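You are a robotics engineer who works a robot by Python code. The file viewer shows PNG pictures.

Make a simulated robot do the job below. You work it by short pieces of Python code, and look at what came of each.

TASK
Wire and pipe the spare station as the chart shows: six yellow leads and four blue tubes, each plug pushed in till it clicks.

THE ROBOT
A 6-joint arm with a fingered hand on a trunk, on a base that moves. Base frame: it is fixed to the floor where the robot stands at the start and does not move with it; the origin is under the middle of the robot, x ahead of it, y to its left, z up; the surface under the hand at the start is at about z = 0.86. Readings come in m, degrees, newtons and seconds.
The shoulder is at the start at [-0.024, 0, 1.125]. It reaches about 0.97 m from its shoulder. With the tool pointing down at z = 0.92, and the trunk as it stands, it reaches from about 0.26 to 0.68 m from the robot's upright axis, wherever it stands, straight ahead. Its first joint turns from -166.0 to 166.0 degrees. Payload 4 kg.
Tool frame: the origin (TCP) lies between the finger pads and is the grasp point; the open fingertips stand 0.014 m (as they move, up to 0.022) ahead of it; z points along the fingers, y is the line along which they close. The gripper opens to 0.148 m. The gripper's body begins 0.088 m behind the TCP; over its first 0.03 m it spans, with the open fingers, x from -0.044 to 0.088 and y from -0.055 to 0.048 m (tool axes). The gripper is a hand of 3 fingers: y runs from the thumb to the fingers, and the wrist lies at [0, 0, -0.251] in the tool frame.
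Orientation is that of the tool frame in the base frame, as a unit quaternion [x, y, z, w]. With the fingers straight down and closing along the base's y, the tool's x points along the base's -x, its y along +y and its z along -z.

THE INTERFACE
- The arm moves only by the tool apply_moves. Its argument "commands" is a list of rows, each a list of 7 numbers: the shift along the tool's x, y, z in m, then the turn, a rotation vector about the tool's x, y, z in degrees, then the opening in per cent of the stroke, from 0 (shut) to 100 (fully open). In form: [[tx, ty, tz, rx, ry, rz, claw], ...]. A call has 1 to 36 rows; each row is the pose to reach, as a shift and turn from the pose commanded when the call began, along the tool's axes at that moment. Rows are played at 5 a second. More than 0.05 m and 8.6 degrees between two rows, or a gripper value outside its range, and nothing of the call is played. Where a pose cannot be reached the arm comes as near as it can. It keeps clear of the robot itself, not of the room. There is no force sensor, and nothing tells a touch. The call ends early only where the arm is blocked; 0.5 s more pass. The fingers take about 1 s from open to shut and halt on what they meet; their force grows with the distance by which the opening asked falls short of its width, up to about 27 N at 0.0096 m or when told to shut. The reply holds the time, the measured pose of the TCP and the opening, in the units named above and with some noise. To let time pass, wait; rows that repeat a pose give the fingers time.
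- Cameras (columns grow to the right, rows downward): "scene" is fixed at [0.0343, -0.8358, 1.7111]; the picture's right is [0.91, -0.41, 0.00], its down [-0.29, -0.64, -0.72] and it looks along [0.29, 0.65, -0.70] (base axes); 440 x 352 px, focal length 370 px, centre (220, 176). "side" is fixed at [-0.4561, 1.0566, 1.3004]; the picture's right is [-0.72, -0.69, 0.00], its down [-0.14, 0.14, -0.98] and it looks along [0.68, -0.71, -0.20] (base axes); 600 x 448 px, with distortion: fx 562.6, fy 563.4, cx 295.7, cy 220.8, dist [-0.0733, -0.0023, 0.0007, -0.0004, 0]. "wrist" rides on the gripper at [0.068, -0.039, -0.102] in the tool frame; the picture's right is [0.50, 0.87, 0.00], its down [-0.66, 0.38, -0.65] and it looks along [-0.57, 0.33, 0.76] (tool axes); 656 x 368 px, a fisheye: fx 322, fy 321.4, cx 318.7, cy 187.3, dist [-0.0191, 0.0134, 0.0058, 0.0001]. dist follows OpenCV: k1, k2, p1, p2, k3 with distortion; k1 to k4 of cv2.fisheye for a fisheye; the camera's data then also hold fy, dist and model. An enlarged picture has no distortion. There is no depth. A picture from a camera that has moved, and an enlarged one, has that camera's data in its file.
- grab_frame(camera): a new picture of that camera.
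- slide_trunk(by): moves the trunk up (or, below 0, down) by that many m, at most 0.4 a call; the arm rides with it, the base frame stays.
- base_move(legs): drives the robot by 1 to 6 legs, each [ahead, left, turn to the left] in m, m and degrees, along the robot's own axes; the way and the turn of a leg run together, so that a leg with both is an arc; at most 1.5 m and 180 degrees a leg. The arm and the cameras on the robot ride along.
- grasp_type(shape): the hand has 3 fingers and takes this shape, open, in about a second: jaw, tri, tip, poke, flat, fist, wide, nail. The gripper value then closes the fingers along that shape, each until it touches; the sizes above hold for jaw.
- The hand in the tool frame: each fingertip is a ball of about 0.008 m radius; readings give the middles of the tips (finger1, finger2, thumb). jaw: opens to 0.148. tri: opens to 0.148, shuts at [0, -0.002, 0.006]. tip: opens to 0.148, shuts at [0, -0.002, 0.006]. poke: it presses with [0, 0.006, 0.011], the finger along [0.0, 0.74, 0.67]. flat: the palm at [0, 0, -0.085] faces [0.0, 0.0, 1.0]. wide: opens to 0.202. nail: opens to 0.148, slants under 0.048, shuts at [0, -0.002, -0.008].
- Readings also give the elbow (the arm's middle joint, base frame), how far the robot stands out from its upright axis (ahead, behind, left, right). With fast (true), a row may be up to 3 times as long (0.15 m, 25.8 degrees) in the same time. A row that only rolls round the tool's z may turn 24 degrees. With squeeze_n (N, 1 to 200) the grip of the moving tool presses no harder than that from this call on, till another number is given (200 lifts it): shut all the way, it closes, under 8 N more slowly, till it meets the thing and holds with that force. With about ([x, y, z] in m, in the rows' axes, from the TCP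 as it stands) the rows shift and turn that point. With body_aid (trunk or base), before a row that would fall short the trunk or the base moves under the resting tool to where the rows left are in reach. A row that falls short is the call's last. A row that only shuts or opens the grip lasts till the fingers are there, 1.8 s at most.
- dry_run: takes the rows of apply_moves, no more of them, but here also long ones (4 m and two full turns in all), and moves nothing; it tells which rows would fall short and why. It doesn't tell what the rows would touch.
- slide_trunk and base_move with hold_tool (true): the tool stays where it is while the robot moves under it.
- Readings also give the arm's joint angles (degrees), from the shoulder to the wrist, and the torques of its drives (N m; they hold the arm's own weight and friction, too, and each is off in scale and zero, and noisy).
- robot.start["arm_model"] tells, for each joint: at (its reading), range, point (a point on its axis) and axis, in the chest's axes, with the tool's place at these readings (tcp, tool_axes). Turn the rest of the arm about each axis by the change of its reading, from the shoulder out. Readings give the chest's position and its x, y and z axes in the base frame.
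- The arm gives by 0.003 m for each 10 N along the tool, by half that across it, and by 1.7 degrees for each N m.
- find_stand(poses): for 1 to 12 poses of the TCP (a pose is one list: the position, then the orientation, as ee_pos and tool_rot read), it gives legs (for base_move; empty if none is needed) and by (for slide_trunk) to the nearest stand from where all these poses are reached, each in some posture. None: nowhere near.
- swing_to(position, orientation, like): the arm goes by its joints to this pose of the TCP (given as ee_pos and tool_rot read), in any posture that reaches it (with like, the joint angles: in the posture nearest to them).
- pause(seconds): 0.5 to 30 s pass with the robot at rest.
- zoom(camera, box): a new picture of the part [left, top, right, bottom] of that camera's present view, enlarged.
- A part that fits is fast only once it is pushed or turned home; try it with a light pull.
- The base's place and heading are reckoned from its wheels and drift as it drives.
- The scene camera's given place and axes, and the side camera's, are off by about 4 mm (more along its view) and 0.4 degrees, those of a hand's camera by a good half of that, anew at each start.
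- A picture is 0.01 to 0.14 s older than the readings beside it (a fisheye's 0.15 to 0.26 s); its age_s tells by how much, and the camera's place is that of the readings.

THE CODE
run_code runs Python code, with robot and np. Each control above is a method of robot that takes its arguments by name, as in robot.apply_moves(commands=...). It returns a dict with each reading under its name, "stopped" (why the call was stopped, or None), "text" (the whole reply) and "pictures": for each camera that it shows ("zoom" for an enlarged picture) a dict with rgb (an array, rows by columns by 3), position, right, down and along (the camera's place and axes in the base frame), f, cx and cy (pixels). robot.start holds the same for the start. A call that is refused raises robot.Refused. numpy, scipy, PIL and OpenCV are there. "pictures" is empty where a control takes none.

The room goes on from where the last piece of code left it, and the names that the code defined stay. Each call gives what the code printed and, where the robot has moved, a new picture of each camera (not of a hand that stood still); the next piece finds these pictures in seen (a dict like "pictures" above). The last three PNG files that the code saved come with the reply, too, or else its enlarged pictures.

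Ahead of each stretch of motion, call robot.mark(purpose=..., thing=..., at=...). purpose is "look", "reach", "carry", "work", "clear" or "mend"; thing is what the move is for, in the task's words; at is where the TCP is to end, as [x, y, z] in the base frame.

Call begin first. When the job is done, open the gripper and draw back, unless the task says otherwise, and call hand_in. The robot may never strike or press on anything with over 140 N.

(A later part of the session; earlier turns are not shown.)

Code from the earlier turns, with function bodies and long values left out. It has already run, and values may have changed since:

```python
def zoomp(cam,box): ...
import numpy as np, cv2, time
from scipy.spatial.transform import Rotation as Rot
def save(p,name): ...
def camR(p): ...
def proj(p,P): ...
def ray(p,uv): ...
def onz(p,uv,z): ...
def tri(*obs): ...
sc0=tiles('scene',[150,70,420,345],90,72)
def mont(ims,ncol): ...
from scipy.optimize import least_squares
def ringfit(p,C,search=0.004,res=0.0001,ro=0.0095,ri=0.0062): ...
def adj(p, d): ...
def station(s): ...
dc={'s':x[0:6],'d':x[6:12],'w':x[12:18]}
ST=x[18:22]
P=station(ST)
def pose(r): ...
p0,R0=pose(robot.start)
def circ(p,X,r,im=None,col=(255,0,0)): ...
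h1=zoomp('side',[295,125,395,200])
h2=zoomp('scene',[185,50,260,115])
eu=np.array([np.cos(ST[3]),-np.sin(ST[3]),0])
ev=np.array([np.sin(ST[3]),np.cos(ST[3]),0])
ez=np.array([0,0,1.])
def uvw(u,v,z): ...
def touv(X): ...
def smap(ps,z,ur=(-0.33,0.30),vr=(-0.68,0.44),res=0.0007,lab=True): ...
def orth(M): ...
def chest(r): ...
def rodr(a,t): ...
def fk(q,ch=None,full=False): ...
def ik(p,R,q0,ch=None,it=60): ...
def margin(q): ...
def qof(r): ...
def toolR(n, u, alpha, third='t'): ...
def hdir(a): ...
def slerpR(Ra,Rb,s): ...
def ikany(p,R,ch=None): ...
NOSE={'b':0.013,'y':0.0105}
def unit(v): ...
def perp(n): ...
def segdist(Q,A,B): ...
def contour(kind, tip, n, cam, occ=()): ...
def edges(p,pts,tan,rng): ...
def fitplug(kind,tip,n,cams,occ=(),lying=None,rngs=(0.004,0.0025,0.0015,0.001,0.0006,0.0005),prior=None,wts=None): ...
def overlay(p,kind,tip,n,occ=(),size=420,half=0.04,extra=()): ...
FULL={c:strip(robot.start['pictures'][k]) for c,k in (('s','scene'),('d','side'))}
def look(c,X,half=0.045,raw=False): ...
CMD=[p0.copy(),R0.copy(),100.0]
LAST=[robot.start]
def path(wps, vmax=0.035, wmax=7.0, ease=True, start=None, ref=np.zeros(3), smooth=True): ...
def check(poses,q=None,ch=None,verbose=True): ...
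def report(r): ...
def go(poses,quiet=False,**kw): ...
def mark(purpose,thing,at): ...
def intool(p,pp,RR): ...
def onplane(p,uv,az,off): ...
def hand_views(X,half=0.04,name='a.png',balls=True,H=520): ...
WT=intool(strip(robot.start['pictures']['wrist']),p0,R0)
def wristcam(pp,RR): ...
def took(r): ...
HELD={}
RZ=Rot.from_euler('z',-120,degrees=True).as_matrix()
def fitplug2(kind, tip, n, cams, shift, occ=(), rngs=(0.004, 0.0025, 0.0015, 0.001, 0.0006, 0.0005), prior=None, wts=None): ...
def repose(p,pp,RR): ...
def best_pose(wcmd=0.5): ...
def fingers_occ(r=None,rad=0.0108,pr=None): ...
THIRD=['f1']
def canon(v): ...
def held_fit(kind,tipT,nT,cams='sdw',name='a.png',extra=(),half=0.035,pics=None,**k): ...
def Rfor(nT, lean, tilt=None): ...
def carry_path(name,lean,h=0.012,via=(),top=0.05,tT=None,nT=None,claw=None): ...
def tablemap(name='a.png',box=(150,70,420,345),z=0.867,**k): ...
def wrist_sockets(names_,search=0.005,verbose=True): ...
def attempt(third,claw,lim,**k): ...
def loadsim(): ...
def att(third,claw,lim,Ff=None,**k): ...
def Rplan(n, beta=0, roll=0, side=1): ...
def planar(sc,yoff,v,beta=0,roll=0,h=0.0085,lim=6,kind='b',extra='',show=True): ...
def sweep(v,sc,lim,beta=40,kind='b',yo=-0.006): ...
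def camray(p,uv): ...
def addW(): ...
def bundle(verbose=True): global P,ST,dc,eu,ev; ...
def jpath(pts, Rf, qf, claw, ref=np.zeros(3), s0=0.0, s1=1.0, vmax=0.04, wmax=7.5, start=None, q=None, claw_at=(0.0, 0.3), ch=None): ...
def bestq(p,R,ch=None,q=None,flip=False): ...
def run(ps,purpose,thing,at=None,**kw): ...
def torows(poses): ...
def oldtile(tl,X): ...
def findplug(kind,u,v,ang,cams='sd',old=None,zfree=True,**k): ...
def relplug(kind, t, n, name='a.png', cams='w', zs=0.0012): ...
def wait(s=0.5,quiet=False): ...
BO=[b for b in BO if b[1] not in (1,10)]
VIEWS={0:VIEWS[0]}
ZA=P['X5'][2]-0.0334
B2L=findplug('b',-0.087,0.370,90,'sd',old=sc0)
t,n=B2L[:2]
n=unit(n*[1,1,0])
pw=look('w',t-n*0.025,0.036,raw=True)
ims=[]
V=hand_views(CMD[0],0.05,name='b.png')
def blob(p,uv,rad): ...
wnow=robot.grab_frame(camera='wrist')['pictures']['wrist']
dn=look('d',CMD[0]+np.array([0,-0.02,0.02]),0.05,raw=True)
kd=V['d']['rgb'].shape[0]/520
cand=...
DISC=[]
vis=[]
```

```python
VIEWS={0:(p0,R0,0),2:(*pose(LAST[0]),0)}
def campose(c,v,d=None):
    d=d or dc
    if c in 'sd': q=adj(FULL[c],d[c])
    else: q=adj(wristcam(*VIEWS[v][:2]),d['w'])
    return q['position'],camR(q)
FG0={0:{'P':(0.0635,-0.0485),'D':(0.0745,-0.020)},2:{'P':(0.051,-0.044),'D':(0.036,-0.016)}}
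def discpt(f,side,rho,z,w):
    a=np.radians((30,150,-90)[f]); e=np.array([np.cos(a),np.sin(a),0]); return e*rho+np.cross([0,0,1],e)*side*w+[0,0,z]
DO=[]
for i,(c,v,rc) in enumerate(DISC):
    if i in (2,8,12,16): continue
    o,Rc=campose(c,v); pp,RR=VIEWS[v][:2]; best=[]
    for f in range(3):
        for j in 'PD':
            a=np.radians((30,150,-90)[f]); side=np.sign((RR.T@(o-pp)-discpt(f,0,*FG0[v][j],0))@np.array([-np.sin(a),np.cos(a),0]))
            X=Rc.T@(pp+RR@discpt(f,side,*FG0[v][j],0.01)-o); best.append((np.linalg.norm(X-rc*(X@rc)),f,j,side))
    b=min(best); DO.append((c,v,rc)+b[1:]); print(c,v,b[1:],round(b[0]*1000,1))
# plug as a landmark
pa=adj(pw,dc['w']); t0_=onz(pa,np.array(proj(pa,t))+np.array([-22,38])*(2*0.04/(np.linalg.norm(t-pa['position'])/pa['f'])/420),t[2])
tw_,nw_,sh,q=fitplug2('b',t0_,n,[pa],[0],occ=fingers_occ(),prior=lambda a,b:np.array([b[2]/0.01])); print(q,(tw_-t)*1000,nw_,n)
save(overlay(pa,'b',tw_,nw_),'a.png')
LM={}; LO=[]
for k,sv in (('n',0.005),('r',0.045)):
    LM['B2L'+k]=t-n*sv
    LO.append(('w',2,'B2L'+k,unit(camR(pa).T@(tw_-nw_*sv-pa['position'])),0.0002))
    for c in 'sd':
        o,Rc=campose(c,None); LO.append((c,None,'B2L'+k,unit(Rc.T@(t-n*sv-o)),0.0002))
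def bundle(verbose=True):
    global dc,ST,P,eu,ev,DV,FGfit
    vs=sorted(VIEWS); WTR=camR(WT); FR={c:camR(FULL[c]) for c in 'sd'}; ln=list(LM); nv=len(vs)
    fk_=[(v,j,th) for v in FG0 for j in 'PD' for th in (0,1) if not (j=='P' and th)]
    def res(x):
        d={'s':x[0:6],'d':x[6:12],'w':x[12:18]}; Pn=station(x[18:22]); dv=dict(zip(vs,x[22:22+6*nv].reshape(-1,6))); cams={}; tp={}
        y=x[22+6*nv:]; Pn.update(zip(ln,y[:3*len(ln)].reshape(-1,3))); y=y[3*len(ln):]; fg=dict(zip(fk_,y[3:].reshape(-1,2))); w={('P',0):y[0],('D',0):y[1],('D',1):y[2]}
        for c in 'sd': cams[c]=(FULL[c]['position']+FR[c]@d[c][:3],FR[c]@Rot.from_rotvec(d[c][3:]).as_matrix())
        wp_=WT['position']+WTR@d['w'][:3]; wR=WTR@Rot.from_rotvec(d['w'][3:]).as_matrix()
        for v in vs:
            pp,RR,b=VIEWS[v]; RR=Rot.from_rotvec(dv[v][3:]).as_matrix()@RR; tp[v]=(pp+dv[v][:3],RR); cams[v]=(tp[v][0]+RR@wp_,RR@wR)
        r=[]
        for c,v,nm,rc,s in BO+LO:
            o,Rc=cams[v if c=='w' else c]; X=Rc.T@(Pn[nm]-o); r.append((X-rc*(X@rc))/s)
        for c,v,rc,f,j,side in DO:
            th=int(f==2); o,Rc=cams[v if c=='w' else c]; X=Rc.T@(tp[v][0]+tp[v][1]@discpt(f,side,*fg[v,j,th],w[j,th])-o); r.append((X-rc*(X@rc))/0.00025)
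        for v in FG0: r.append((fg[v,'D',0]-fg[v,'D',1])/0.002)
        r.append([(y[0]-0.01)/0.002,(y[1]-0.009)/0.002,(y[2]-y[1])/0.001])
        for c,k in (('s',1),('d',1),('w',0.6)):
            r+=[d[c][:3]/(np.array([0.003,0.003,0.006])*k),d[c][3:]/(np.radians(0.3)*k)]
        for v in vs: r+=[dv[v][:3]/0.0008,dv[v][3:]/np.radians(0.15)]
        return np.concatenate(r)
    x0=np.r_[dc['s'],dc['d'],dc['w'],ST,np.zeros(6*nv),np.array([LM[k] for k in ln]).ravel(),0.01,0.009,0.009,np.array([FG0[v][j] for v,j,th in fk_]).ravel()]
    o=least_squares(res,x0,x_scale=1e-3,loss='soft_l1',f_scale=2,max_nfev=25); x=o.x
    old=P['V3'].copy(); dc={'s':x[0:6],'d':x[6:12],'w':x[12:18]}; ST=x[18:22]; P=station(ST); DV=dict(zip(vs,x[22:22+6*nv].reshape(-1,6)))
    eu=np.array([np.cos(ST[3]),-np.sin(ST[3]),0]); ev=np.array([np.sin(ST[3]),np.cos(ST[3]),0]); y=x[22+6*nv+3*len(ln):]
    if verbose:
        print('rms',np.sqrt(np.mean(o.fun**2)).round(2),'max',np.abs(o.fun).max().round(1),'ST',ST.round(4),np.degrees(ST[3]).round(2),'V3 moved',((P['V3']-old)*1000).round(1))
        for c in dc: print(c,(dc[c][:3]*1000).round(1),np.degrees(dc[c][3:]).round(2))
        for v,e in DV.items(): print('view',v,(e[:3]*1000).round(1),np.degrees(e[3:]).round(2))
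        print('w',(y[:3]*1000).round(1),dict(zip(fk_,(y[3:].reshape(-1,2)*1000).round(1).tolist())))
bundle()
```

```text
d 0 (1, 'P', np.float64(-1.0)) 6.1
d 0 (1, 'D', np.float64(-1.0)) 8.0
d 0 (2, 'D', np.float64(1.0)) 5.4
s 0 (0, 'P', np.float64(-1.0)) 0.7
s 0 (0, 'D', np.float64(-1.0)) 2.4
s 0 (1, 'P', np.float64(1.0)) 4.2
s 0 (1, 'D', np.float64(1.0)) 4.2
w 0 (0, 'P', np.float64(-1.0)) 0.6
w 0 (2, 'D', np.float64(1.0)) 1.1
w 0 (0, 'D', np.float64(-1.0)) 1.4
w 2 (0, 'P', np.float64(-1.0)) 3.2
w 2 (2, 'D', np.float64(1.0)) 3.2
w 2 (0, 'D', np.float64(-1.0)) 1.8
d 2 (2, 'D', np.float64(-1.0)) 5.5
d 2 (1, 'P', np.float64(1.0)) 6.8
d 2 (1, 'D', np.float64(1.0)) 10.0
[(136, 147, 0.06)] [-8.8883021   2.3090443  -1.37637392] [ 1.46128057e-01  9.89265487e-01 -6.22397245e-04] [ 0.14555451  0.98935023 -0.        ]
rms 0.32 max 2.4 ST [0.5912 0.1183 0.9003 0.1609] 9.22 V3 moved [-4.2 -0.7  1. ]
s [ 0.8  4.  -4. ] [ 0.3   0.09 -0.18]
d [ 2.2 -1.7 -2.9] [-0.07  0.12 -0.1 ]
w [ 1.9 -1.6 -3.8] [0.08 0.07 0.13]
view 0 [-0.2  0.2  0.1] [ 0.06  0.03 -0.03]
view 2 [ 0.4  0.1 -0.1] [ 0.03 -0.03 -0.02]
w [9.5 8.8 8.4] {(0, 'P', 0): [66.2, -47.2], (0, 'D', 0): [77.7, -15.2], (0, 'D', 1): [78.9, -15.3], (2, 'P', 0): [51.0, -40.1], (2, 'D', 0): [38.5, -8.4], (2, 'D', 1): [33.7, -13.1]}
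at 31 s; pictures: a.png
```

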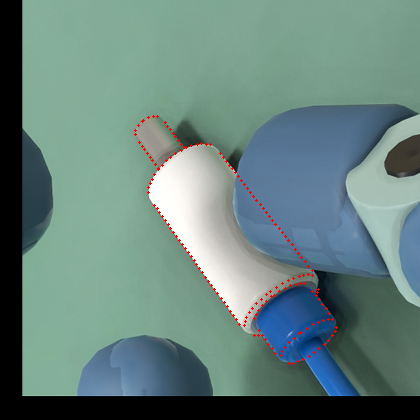

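```python
def sync(w=0.7,wr=0.5):
    pp,RR=pose(LAST[0]); CMD[0]=CMD[0]+(pp-CMD[0])*w; CMD[1]=slerpR(CMD[1],RR,wr)
sync(1.0,0.7); ZA=P['X5'][2]-0.0334; ZT=ZA-0.0075
B2L=findplug('b',-0.0874,0.370,90.9,'sd',old=sc0); t,n=B2L[:2]; n=unit(n*[1,1,0])
t2,n2=relplug('b',t,n,name='b.png'); print(ZT)
AL=40; G=np.array([0,0.008,0.006])
R=toolR(n,ez,AL,'t'); pin=(t+t2)/2-n*(0.013+0.026); pin[2]=ZT+0.0105; pg=pin-R@G
ps=path([(pg+ez*0.012,R,20),(pg+ez*0.001,R,20)],vmax=0.010); ps+=[(pg-ez*0.001,R,14),(pg-ez*0.003,R,8),(pg-ez*0.0035,R,8),(pg-ez*0.0035,R,8)]
r=run(ps,'reach','blue tube plug',squeeze_n=3); 
tT,nT=held_fit('b',R.T@(t2-CMD[0]),R.T@n,cams='dw')
```

```text
tip uv [-0.0873  0.37    0.867 ] ang 90.9 pitch -0.1 [(159, 161, 0.01), (169, 171, 0.01)]
hand camera: shift uvz [-1.3  0.6 -1.2] ang 90.8 [(122, 128, 0.05)]
0.859363608230654
rows 9 margin 62 maxstep 4 err 0.0000 q end [-26.  56.  73.  75.  38.  63.] min|q6| 38
t 33.2 stop None uvz [-0.0901  0.3336  0.8773] err(world mm) [-2.4  2.1  1. ] rot [-0.05  0.03 -0.13] gap 0.0195
  tips [[14.3, 6.2, 4.5], [-12.5, 5.9, 4.4], [0.1, -16.1, 4.9]] q [-25.9, 56.1, 0.0, 73.5, 75.4, 38.0, 62.6] tq [-1.95, -23.52, 0.15, -5.89, 0.43, 0.38, -0.03]
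tip canon [ -1.  -13.5  35.5] alpha 35.5 side -2.3 tilt from down 85.5 [(115, 124, 0.15), (102, 134, 0.07)] shifts [[0.8, 1.4, -0.1], [-0.0, -0.0, 0.0]]
   finger s 24.3 radial canon [13.8 -1.9 -0.7] 13.9
   finger s 23.1 radial canon [-13.   -1.5  -1.7] 13.2
   finger s 10.5 radial canon [  0.1 -16.2 -11.5] 19.9
at 34 s; pictures: scene, wrist, side, b.png, a.png
```

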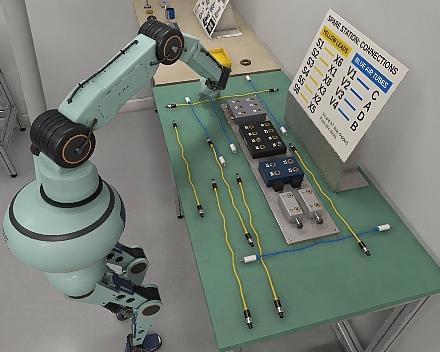

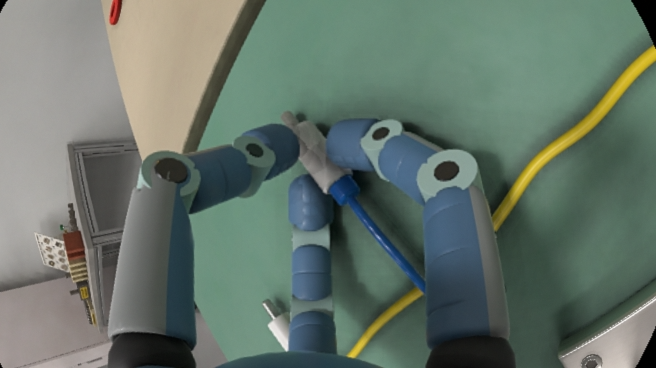

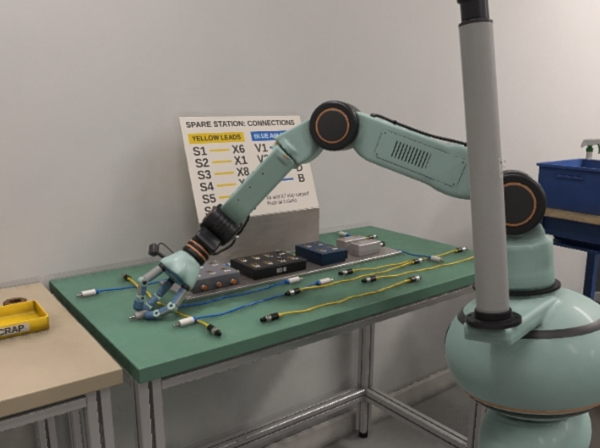

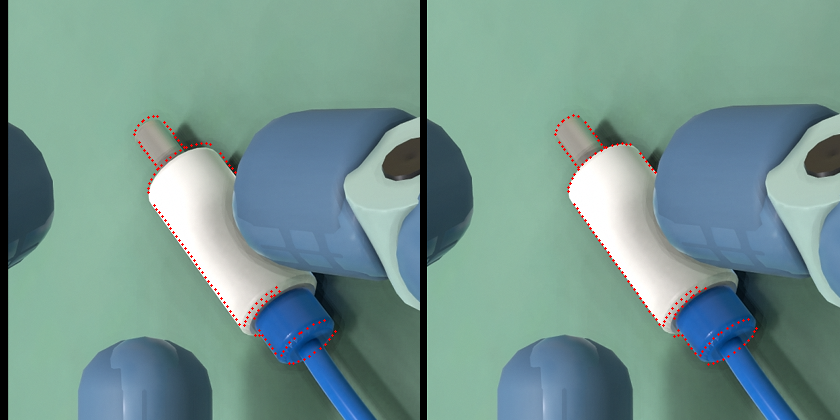

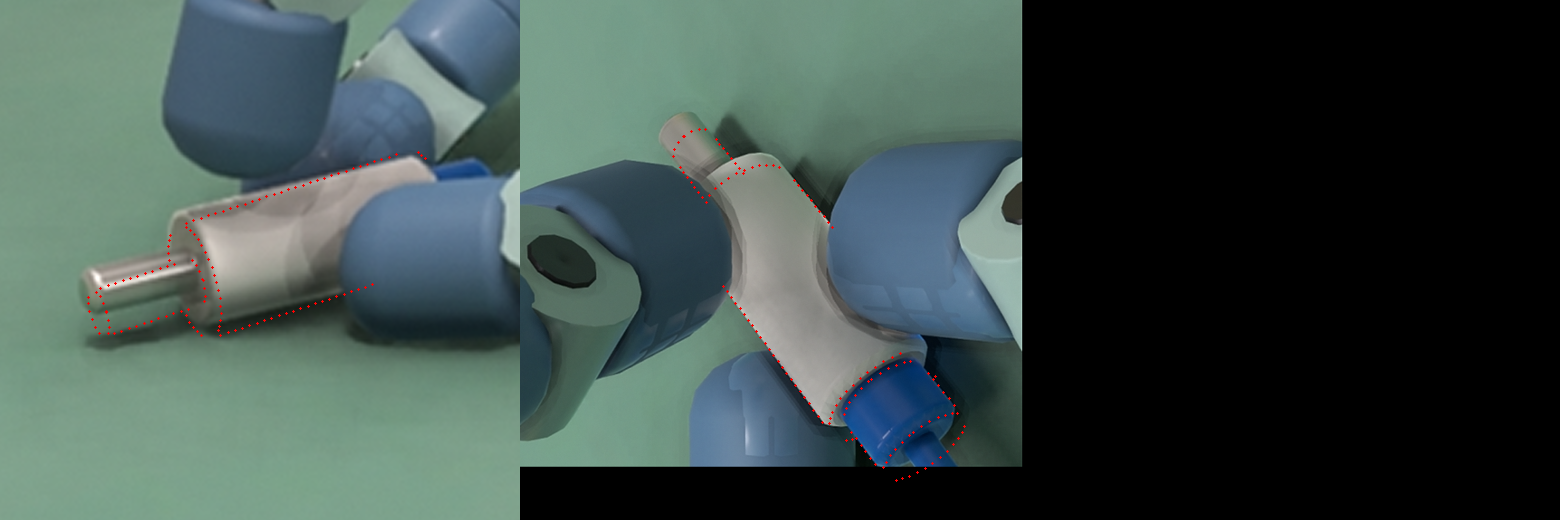

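```python
CMD[0]=CMD[0]+np.array([-0.0014,0.0015,0.0004]); pg=pg+np.array([-0.0014,0.0015,0.0004])
lib6=r'''
def gradimg(p):
    if 'gx' not in p:
        im=cv2.GaussianBlur(np.sqrt(p['rgb'].astype(np.float32)+4)*16,(0,0),1.2)
        p['gx']=cv2.Sobel(im,-1,1,0)/8; p['gy']=cv2.Sobel(im,-1,0,1)/8
def escore(p,pts,tan,shifts):
    # edge score of a contour for many picture shifts (px)
    gradimg(p); uv=proj(p,pts); t2=proj(p,pts+tan*1e-4)-uv; t2/=np.maximum(np.linalg.norm(t2,axis=1),1e-9)[:,None]
    G=(uv[None]+shifts[:,None]).astype(np.float32); gx=cv2.remap(p['gx'],G[...,0],G[...,1],cv2.INTER_LINEAR); gy=cv2.remap(p['gy'],G[...,0],G[...,1],cv2.INTER_LINEAR)
    gn=np.linalg.norm(-gx*t2[None,:,1,None]+gy*t2[None,:,0,None],axis=-1); gt=np.linalg.norm(gx*t2[None,:,0,None]+gy*t2[None,:,1,None],axis=-1)
    return np.clip(gn-1.5*gt,0,6).mean(1)
def coarse(kind,tip,n,p,occ=(),span=0.006,rots=(0,),axis=None):
    # best shift across the view, and turn about the view (or about axis), of the plug's outline in one picture
    v=unit(tip-n*0.02-p['position']); mpp=np.linalg.norm(tip-p['position'])/p['f']; st=max(1.5,0.00025/mpp); g=np.arange(-span/mpp,span/mpp+1e-6,st)
    S_=np.stack(np.meshgrid(g,g),-1).reshape(-1,2); best=(-1,); c=tip-n*0.025
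    for a in rots:
        n2=Rot.from_rotvec((v if axis is None else axis)*np.radians(a)).apply(n); t2=c+n2*0.025; pts,tan=contour(kind,t2,n2,p,occ)
        if len(pts)<10: continue
        s=escore(p,pts,tan,S_); i=s.argmax()
        if s[i]>best[0]:
            o,d=ray(p,proj(p,c)+S_[i]); c2=o+d*np.linalg.norm(c-o); best=(float(s[i]),c2+n2*0.025,n2)
    return best
'''
open('lib.py','a').write(lib6); exec(lib6)
def held_fit(kind,tipT,nT,cams='sdw',name='a.png',extra=(),half=0.036,rots=np.arange(-9,10,3),span=0.006,quiet=False,**k):
    pp,RR=best_pose(0.6); t=pp+RR@tipT; n=RR@nT; occ=fingers_occ(pr=(pp,RR))
    ps=[look(c,t-n*0.018,half) for c in cams]; ps=[repose(p,pp,RR) if c=='w' else p for c,p in zip(cams,ps)]
    b=coarse(kind,t,n,ps[cams.index('w')],occ,span=span,rots=rots,axis=RR@(np.array([1.,0,0]) if THIRD[0]=='t' else RZ.T@np.array([1.,0,0]))); t,n=b[1],b[2]
    t,n,_,_=fitplug2(kind,t,n,[ps[cams.index('w')]],[0],occ=occ,rngs=(0.0012,0.0008,0.0005))
    moved=[];sh0=[];scs=[round(b[0],1)]
    for c,p in zip(cams,ps):
        s=np.zeros(3)
        if c!='w':
            bb=coarse(kind,t,n,p,occ,span=0.004); scs.append(round(bb[0],1))
            if len(bb)>1: s=bb[1]-t
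        q=dict(p); q['position']=p['position']-s; moved.append(q); sh0.append(s)
    t2,n2,sh,q=fitplug2(kind,t,n,moved,[0 if c=='w' else 0.003 for c in cams],occ=occ,rngs=(0.001,0.0007,0.0005,0.0004),**k); sh=sh+np.array(sh0)
    tT=RR.T@(t2-pp); n_T=RR.T@n2; nc=canon(n_T)
    print('tip canon',(canon(tT)*1000).round(1),'alpha %.1f side %.1f'%(np.degrees(np.arctan2(-nc[1],nc[2])),np.degrees(np.arcsin(nc[0]))),'tilt from down %.1f'%np.degrees(np.arccos(-n2[2])),q,'score',scs,'shifts',(sh*1000).round(1).tolist())
    if not quiet:
      for tp in np.array(LAST[0]['fingertips']):
        d=tp-tT; s=-(d@n_T); o=d+s*n_T; print('   finger s %.1f'%((s-NOSE[kind])*1000),'radial canon',(canon(o)*1000).round(1),round(np.linalg.norm(o)*1000,1))
    if name: save(mont([overlay(p,kind,t2+s,n2,occ,size=520,half=half,extra=extra) for p,s in zip(ps,sh)],len(ps)),name)
    HELD.update(kind=kind,tip=tT,n=n_T,pics=dict(zip(cams,ps)),tw=t2,nw=n2,sh=dict(zip(cams,sh)),pose=(pp,RR)); return tT,n_T
tT,nT=held_fit('b',tT,nT,cams='dw',name='b.png')
mark('carry','blue tube plug',pg+ez*0.02)
r=go([(pg+ez*h,R,8) for h in (0.001,0.007,0.014,0.019,0.02)]); wait(1.0)
tT,nT=held_fit('b',tT,nT,cams='dw')
```

```text
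tip canon [  0.5 -16.4  35.1] alpha 39.8 side 0.3 tilt from down 89.8 [(122, 123, 0.05), (113, 124, 0.04)] score [3.4, 3.6] shifts [[0.0, 0.2, 0.5], [0.0, -0.0, 0.0]]
   finger s 25.0 radial canon [14.  -1.7 -1.5] 14.1
   finger s 25.0 radial canon [-12.8  -2.   -1.6] 13.1
   finger s 10.4 radial canon [ -0.3 -14.7 -12.2] 19.1
t 37.1 stop None uvz [-0.0882  0.3341  0.9003] err(world mm) [0.9 0.8 0.1] rot [ 0.1   0.02 -0.14] gap 0.0194
  tips [[14.3, 7.0, 4.6], [-12.5, 5.9, 4.4], [0.1, -16.1, 4.9]] q [-26.0, 53.5, 0.0, 74.4, 73.4, 38.4, 65.3] tq [-1.86, -24.49, -0.04, -6.57, 0.47, 0.4, 0.08]
t 38.2 stop None uvz [-0.0881  0.3341  0.9   ] err(world mm) [ 1.   0.8 -0.2] rot [ 0.1   0.02 -0.14] gap 0.0194
  tips [[14.3, 7.0, 4.6], [-12.5, 5.9, 4.4], [0.1, -16.1, 4.9]] q [-26.0, 53.5, 0.0, 74.4, 73.4, 38.4, 65.3] tq [-1.93, -23.94, 0.15, -6.65, 0.54, 0.42, 0.06]
tip canon [  0.9 -17.6  33.8] alpha 42.2 side 0.2 tilt from down 92.2 [(119, 123, 0.07), (115, 128, 0.04)] score [3.6, 3.2] shifts [[0.1, -0.4, 0.2], [-0.0, -0.0, 0.0]]
   finger s 25.1 radial canon [13.6 -0.9 -0.9] 13.7
   finger s 24.6 radial canon [-13.2  -1.7  -1.5] 13.4
   finger s 9.4 radial canon [ -0.7 -13.5 -12.2] 18.3
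at 38 s; pictures: scene, wrist, side, b.png, a.png
```

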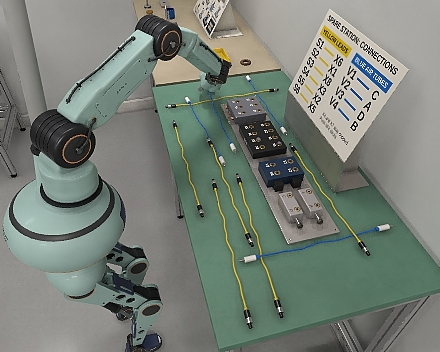

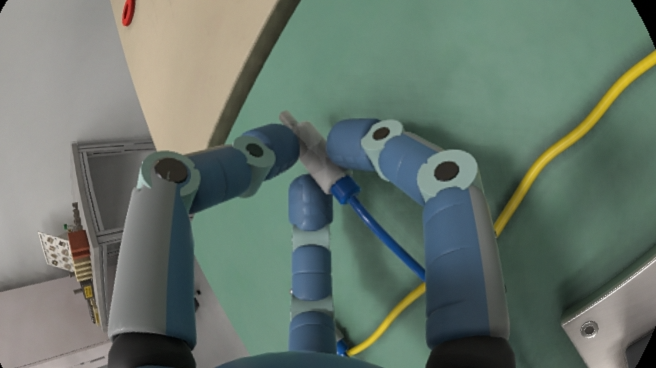

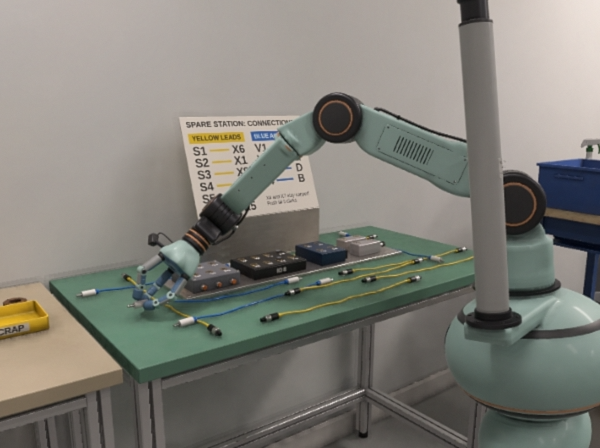

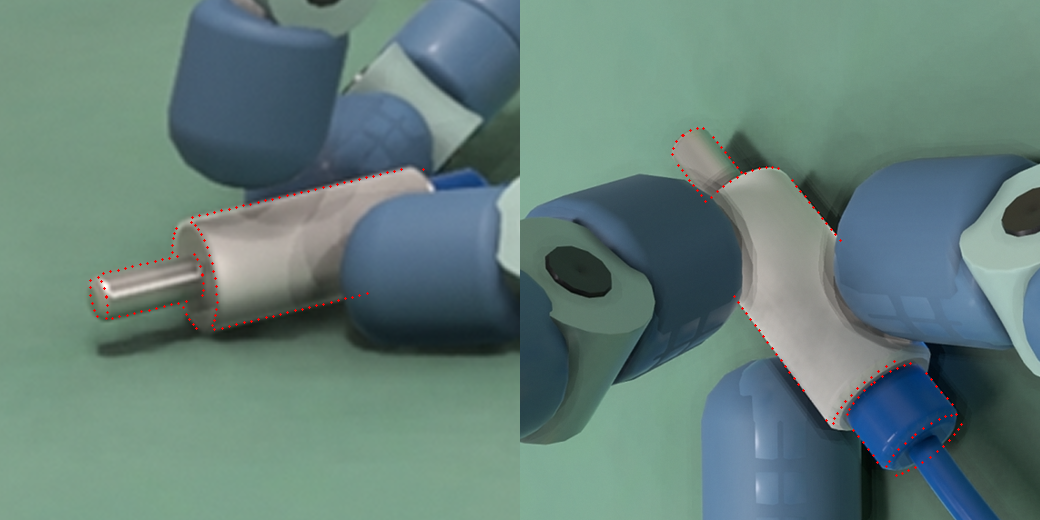

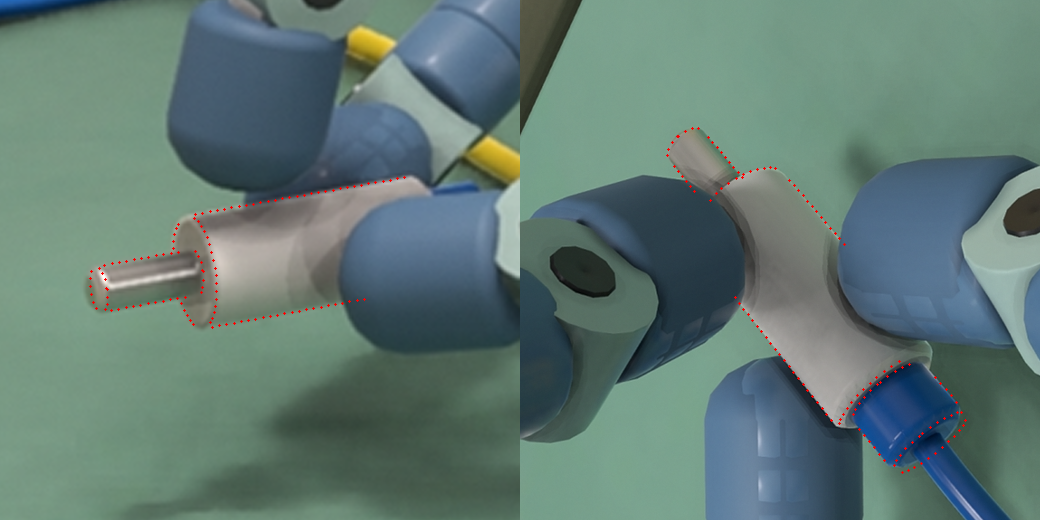

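```python
def rearT(): return HELD['tip']-HELD['n']*(NOSE[HELD['kind']]+0.040)
LEAN=215
Rf=Rfor(nT,LEAN); C=rearT()
pts=[uvw(-0.095,0.29,0.97),uvw(-0.12,0.15,1.12),uvw(-0.135,-0.03,1.20),uvw(-0.15,-0.06,1.26),uvw(-0.20,-0.06,1.30)]
qf=bestq(pts[-1]-Rf@C,Rf); print(qf)
ps=jpath(pts,Rf,qf,8,ref=C,s0=0.05,s1=3,vmax=0.035)
r=run(ps,'carry','blue tube')
if r:
    wait(0.5,True); tT,nT=held_fit('b',tT,nT,cams='w',name='b.png')
    save(mont([zoomp('scene',[150,0,330,200])['rgb'],zoomp('side',[220,40,520,340])['rgb']],2),'a.png')
```

```text
[ -4.3578082  -28.57028222 120.2423169   20.18218627  42.40711072
 -31.78527278]
rows 26 margin 22 maxstep 6 err 0.0000 q end [ -4. -29. 120.  20.  42. -32.] min|q6| 22
t 46.1 stop None uvz [-0.2083 -0.0664  1.2854] err(world mm) [-0.9 -0.2  1.6] rot [-0.08 -0.05  0.07] gap 0.0194
  tips [[14.3, 7.0, 4.6], [-14.4, 4.4, 4.3], [0.1, -16.1, 4.9]] q [-4.4, -28.9, 0.0, 120.5, 20.0, 42.5, -31.7] tq [-0.07, -2.62, -0.34, -8.3, 0.34, -0.48, 0.04]
tip canon [  3.9 -23.1  28.4] alpha 55.4 side 6.1 tilt from down 14.4 [(129, 132, 0.04)] score [3.4] shifts [[-0.0, -0.0, -0.0]]
   finger s 24.0 radial canon [14.3 -0.2 -2.9] 14.6
   finger s 25.0 radial canon [-14.3  -3.7  -2.6] 15.0
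   finger s 6.4 radial canon [ -1.8  -8.9 -12.6] 15.5
at 48 s; pictures: scene, wrist, side, b.png, a.png
```

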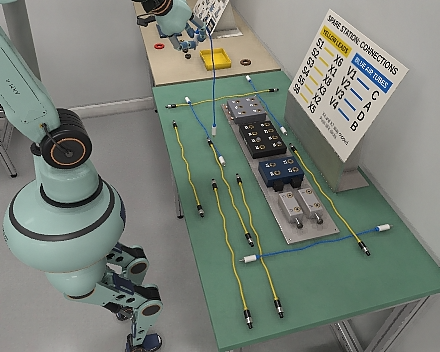

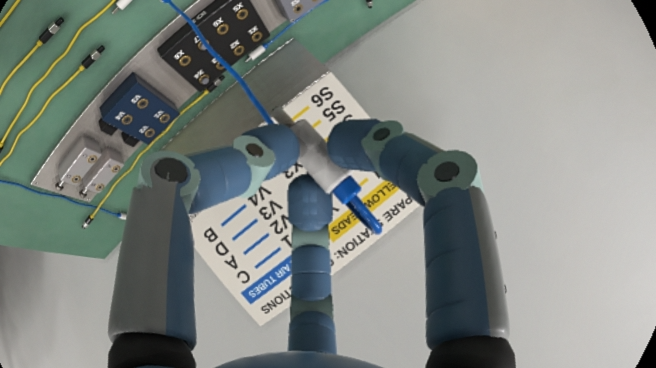

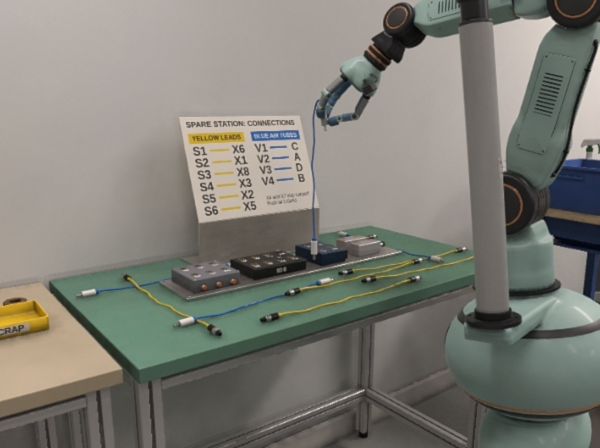

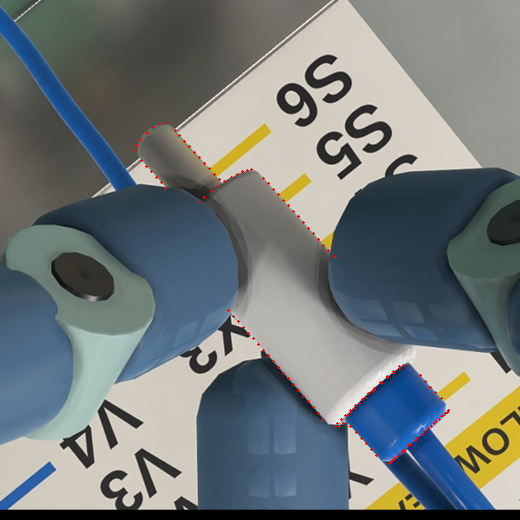

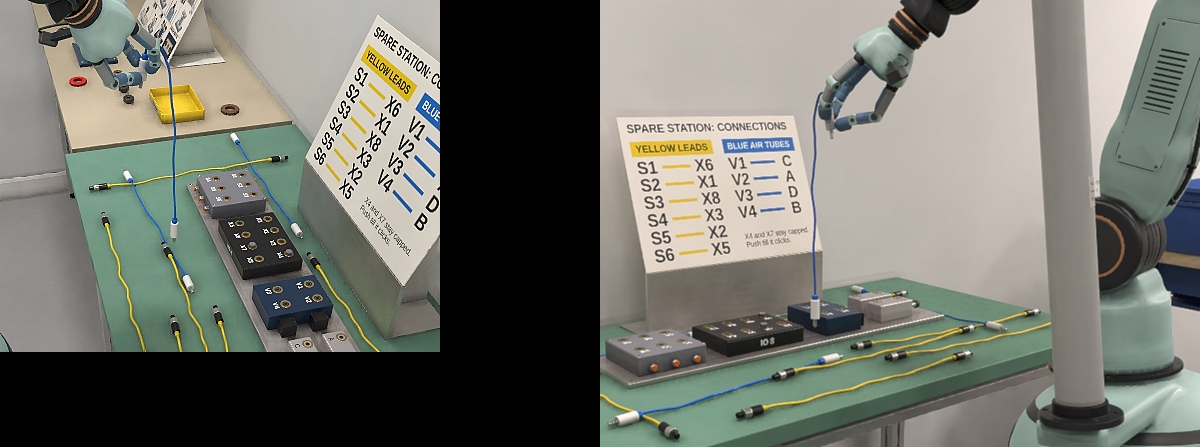

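```python
sa=adj(seen['scene'],dc['s']); da=adj(seen['side'],dc['d'])
X,e=tri((sa,(213.5,139)),(da,(314,258))); print(touv(X),e)
ps_=[look(c,X+ez*0.025) for c in 'sd']; b=coarse('b',X,-ez,ps_[1]); tt,nn,q=fitplug('b',b[1],b[2],ps_); print(touv(tt),nn,q,'rear of held',touv(CMD[0]+CMD[1]@rearT()))
save(mont([overlay(p,'b',tt,nn) for p in ps_],2),'a.png')
```

```text
[-0.15943342 -0.07536376  0.93719852] [4.04, 4.04]
[-0.1594856  -0.07158836  0.93831779] [-0.02890065  0.02571905 -0.99925136] [(170, 171, 0.01), (177, 179, 0.01)] rear of held [-0.19501936 -0.05938118  1.29861984]
at 48 s; pictures: a.png
```

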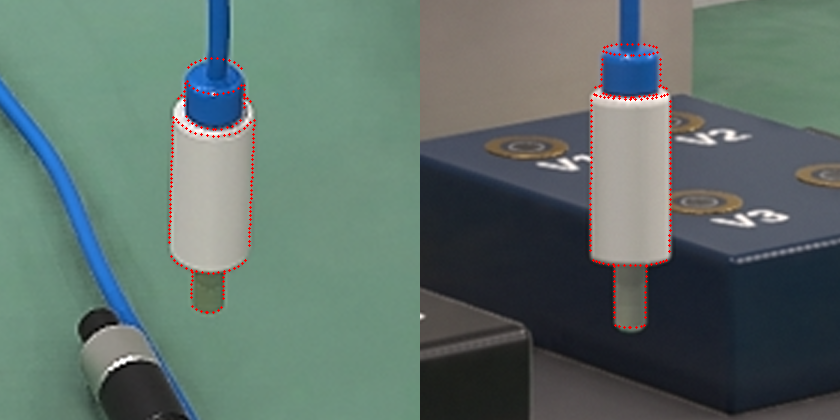

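```python
def whiteblob(p,X,rad=0.06):
    uv=proj(p,X); im=p['rgb'].astype(int); m=((im.min(2)>150)).astype(np.uint8); m=cv2.morphologyEx(m,cv2.MORPH_OPEN,np.ones((3,3),np.uint8))
    nl,lab,st,ce=cv2.connectedComponentsWithStats(m); c=[(np.linalg.norm(ce[i]-uv),i) for i in range(1,nl) if st[i,4]>15]; return ce[min(c)[1]]
for i in range(5):
    r=robot.pause(seconds=0.5); took(r)
    a=look('d',tt+ez*0.03,0.06); b=look('s',tt+ez*0.03,0.06)
    print(r['time_s'],touv(tri((a,whiteblob(a,tt+ez*0.03)),(b,whiteblob(b,tt+ez*0.03)))[0]).round(3))
    if i>=1: break
save(mont([a['rgb'],b['rgb']],2),'a.png')
```

```text
48.8 [-0.159 -0.072  0.966]
49.3 [-0.159 -0.072  0.966]
at 49 s; pictures: scene, wrist, side, a.png
```

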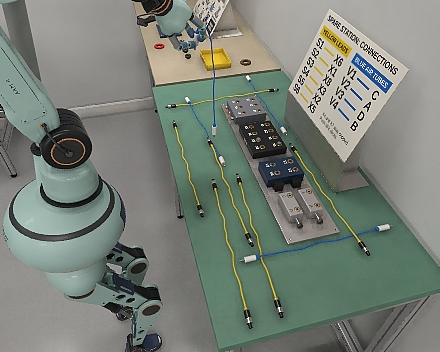

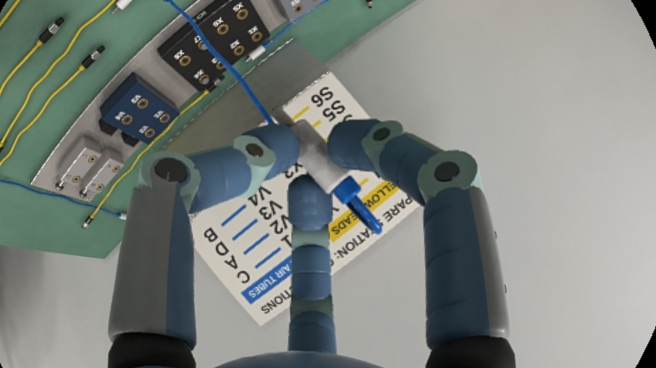

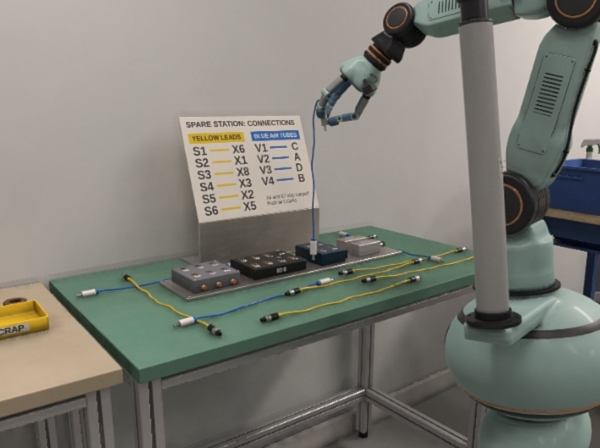

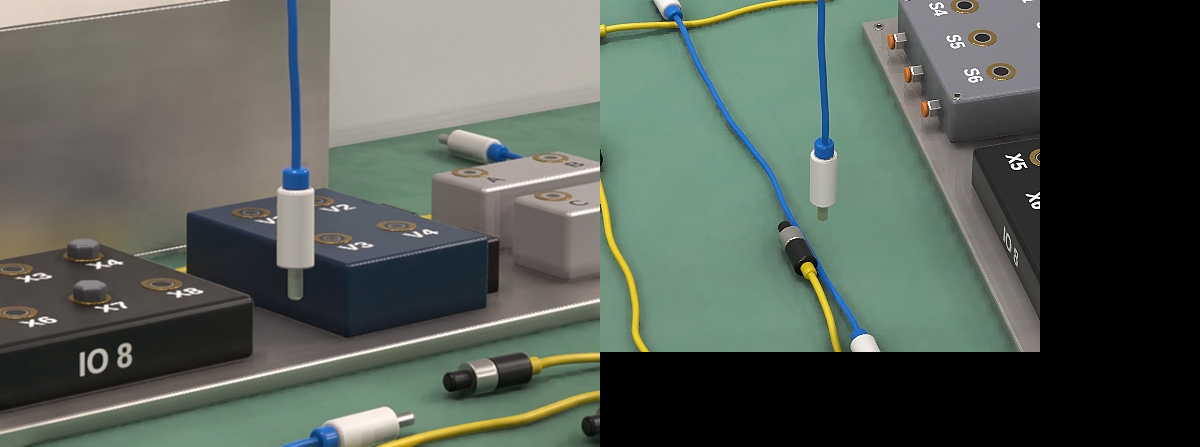

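```python
C=rearT(); n40=np.array([0,-np.sin(np.radians(44)),np.cos(np.radians(44))])
Rf=Rfor(unit(n40+[nT[0],0,0]),LEAN); tipgoal=P['V3']+ez*0.012; goal=tipgoal+Rf@(C-tT)
pts=[uvw(-0.255,-0.038,1.25),uvw(-0.260,-0.04,1.217),uvw(-0.25,-0.10,1.165),uvw(-0.16,-0.19,1.08),goal+ez*0.04-eu*0.015,goal]
qf=bestq(goal-Rf@C,Rf); print(qf)
ps=jpath(pts,Rf,qf,8,ref=C,s0=3,s1=5,vmax=0.028)
r=run(ps,'carry','blue tube plug to V3')
if r:
    wait(0.5,True); tT,nT=held_fit('b',tT,nT,cams='dw',extra=[P['V3']])
```

```text
[  19.26975872   25.27262757  119.09958862  114.08910022   26.69291609
 -148.31664254]
rows 22 margin 0 maxstep 19 err 0.0000 q end [  19.   25.  119.  114.   27. -148.] min|q6| 26
NOT RUN every row is in reach
at 49 s; pictures: scene, wrist, side
```

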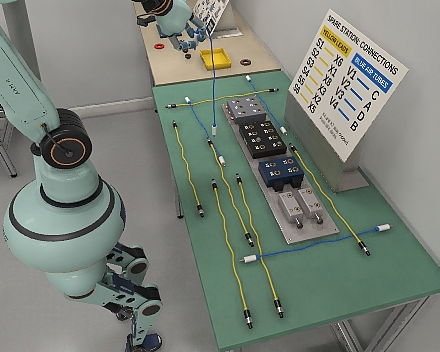

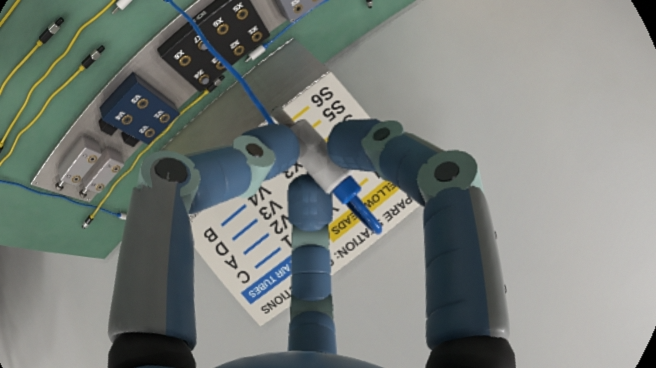

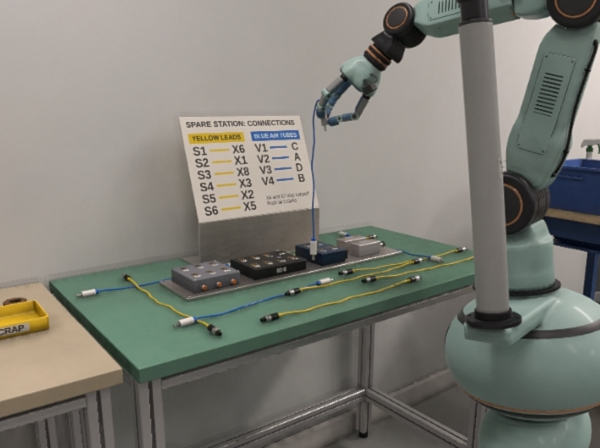

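```python
ok,qs,_=check(ps); print(qs.round(0)[::2])
def nal(al,side=0): return unit([side,-np.sin(np.radians(al)),np.cos(np.radians(al))])
for lean,al in ((215,38),(225,38),(230,40)):
    Rf=Rfor(nal(al,nT[0]),lean); goal=tipgoal+Rf@(C-tT); qf=bestq(goal-Rf@C,Rf)
    pts=[uvw(-0.25,-0.038,1.25),uvw(-0.255,-0.04,1.217),uvw(-0.24,-0.10,1.165),uvw(-0.14,-0.19,1.08),goal+ez*0.04-eu*0.015,goal]
    ps=jpath(pts,Rf,qf,8,ref=C,s0=2,s1=5,vmax=0.028); print(lean,al); ok,qs,_=check(ps); print(qs[:,2].max())
```

```text
rows 22 margin 0 maxstep 19 err 0.0000 q end [  19.   25.  119.  114.   27. -148.] min|q6| 26
[[  -7.  -30.  122.   18.   41.  -29.]
 [ -16.  -35.  131.    8.   36.  -16.]
 [ -15.  -36.  140.   11.   27.  -19.]
 [   1.  -34.  145.   39.   28.  -55.]
 [  18.  -27.  146.   60.   38.  -90.]
 [  28.  -14.  143.   69.   46. -111.]
 [  32.   -2.  139.   78.   49. -125.]
 [  31.    6.  135.   88.   45. -134.]
 [  26.   12.  130.   97.   38. -137.]
 [  21.   17.  123.  103.   28. -138.]
 [  19.   24.  119.  112.   26. -146.]]
215 38
rows 22 margin 2 maxstep 23 err 0.0000 q end [  18.   25.  115.   95.   21. -129.] min|q6| 21
144.89776396597776
225 38
rows 22 margin 4 maxstep 21 err 0.0000 q end [  20.   27.  112.   83.   28. -127.] min|q6| 27
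143.46759950909637
230 40
rows 22 margin 4 maxstep 21 err 0.0000 q end [  22.   28.  111.   82.   33. -131.] min|q6| 28
142.75587539461537
at 49 s; pictures: none, as the robot has not moved
```

```python
LEAN=222; Rf=Rfor(nal(38,nT[0]),LEAN); goal=tipgoal+Rf@(C-tT); qf=bestq(goal-Rf@C,Rf)
pts=[uvw(-0.25,-0.038,1.25),uvw(-0.255,-0.04,1.217),uvw(-0.24,-0.10,1.165),uvw(-0.14,-0.19,1.08),goal+ez*0.04-eu*0.015,goal]
ps=jpath(pts,Rf,qf,8,ref=C,s0=2,s1=5,vmax=0.028)
r=run(ps,'carry','blue tube plug to V3')
if r:
    wait(0.5,True); tT,nT=held_fit('b',tT,nT,cams='dw',extra=[P['V3']])
```

```text
rows 22 margin 3 maxstep 22 err 0.0000 q end [  20.   26.  113.   86.   26. -127.] min|q6| 26
t 54.1 stop None uvz [-7.000e-04 -2.189e-01  9.560e-01] err(world mm) [-1.2  0.9  0.9] rot [-0.1   0.01 -0.27] gap 0.0194
  tips [[14.3, 7.0, 4.6], [-13.1, 5.3, 5.1], [0.1, -16.1, 4.9]] q [19.5, 25.9, 0.0, 113.2, 86.8, 25.5, -127.5] tq [-0.18, -18.01, -0.11, -5.55, 0.31, 0.27, -0.01]
tip canon [  3.6 -22.5  29. ] alpha 53.9 side 5.3 tilt from down 15.9 [(74, 80, 0.01), (121, 122, 0.05)] score [4.7, 3.4] shifts [[-0.2, -0.4, 0.6], [0.0, 0.0, -0.0]]
   finger s 24.1 radial canon [14.1 -0.3 -2.6] 14.4
   finger s 25.0 radial canon [-13.2  -2.7  -1.6] 13.6
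   finger s 6.7 radial canon [ -1.7  -9.4 -12.6] 15.8
at 55 s; pictures: scene, wrist, side, a.png
```

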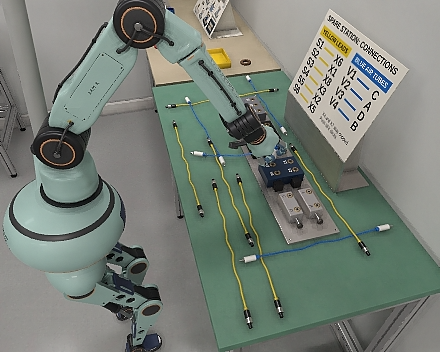

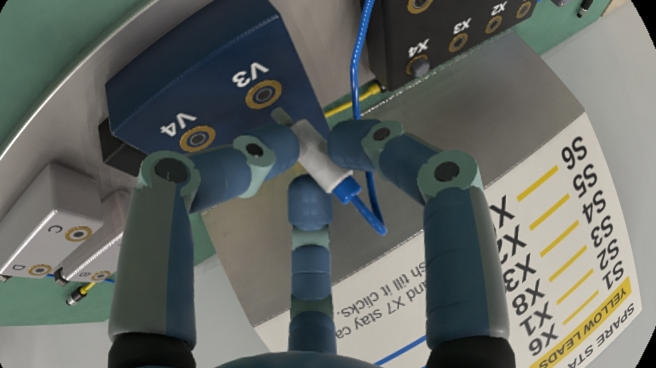

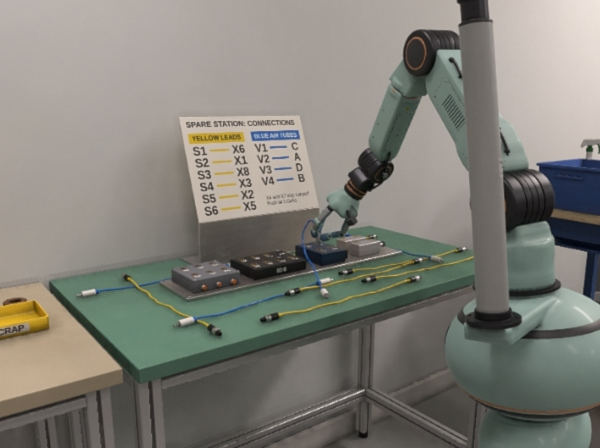

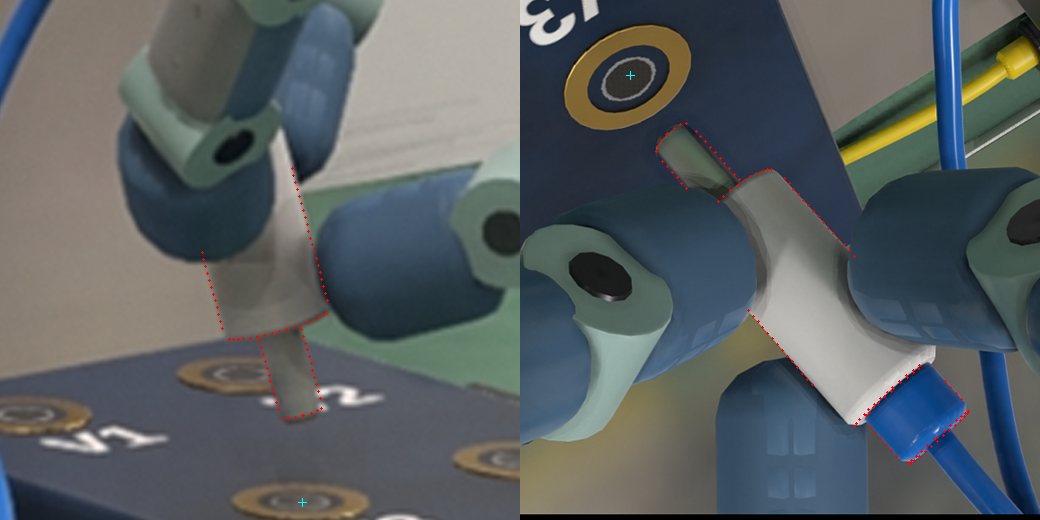

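```python
def aim(name,cams=None,record=True,verbose=True):
    A=np.zeros((3,3)); b=np.zeros(3); out=[]
    for c in (cams or HELD['pics']):
        p=HELD['pics'][c]; guess=P[name]+(0 if c=='w' else 0)
        Cc,scv=ringfit(p,guess,search=0.004); o=p['position']; d=unit(Cc-o); Cs=o+d*((P[name]-o)@d); e=HELD['tw']+HELD['sh'][c]-Cs
        out.append((c,round(scv,2),((Cs-P[name])*1000).round(1).tolist(),(e*1000).round(1).tolist()))
        if scv<0.6: Cs=P[name]; e=HELD['tw']+HELD['sh'][c]-Cs; sp=0.0005 if c!='w' else 0.001
        else: sp=0.00015
        M=(np.eye(3)-np.outer(d,d))/sp**2+np.outer(d,d)/(0.001 if c=='w' else 0.003)**2; A+=M; b+=M@e
    e=np.linalg.solve(A,b)
    if verbose: print(out); print('tip - socket (u,v,z mm)',np.round([e@eu*1000,e@ev*1000,e[2]*1000],2),'sd',(np.sqrt(np.diag(np.linalg.inv(A)))*1000).round(2))
    return e
e=aim('V3')
wrist_sockets(['V3','C','X3','X2','D']); addW()
```

```text
[('d', 0.81, [0.1, 0.1, 0.0], [0.1, 0.1, 12.9]), ('w', 0.97, [0.1, -0.5, 0.2], [0.3, 1.0, 12.1])]
tip - socket (u,v,z mm) [-1.2   1.12 13.24] sd [0.23 0.17 0.17]
V3 [ 0.4 -0.5  0. ] 0.97
C [1.  0.1 0. ] 0.98
X3 [-1.  -1.3  0. ] 0.98
X2 [-1.3 -1.7  0. ] 0.97
D [1.2 0.2 0. ] 0.83
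at 55 s; pictures: 241_zoom.png, 242_zoom.png, 243_zoom.png
```

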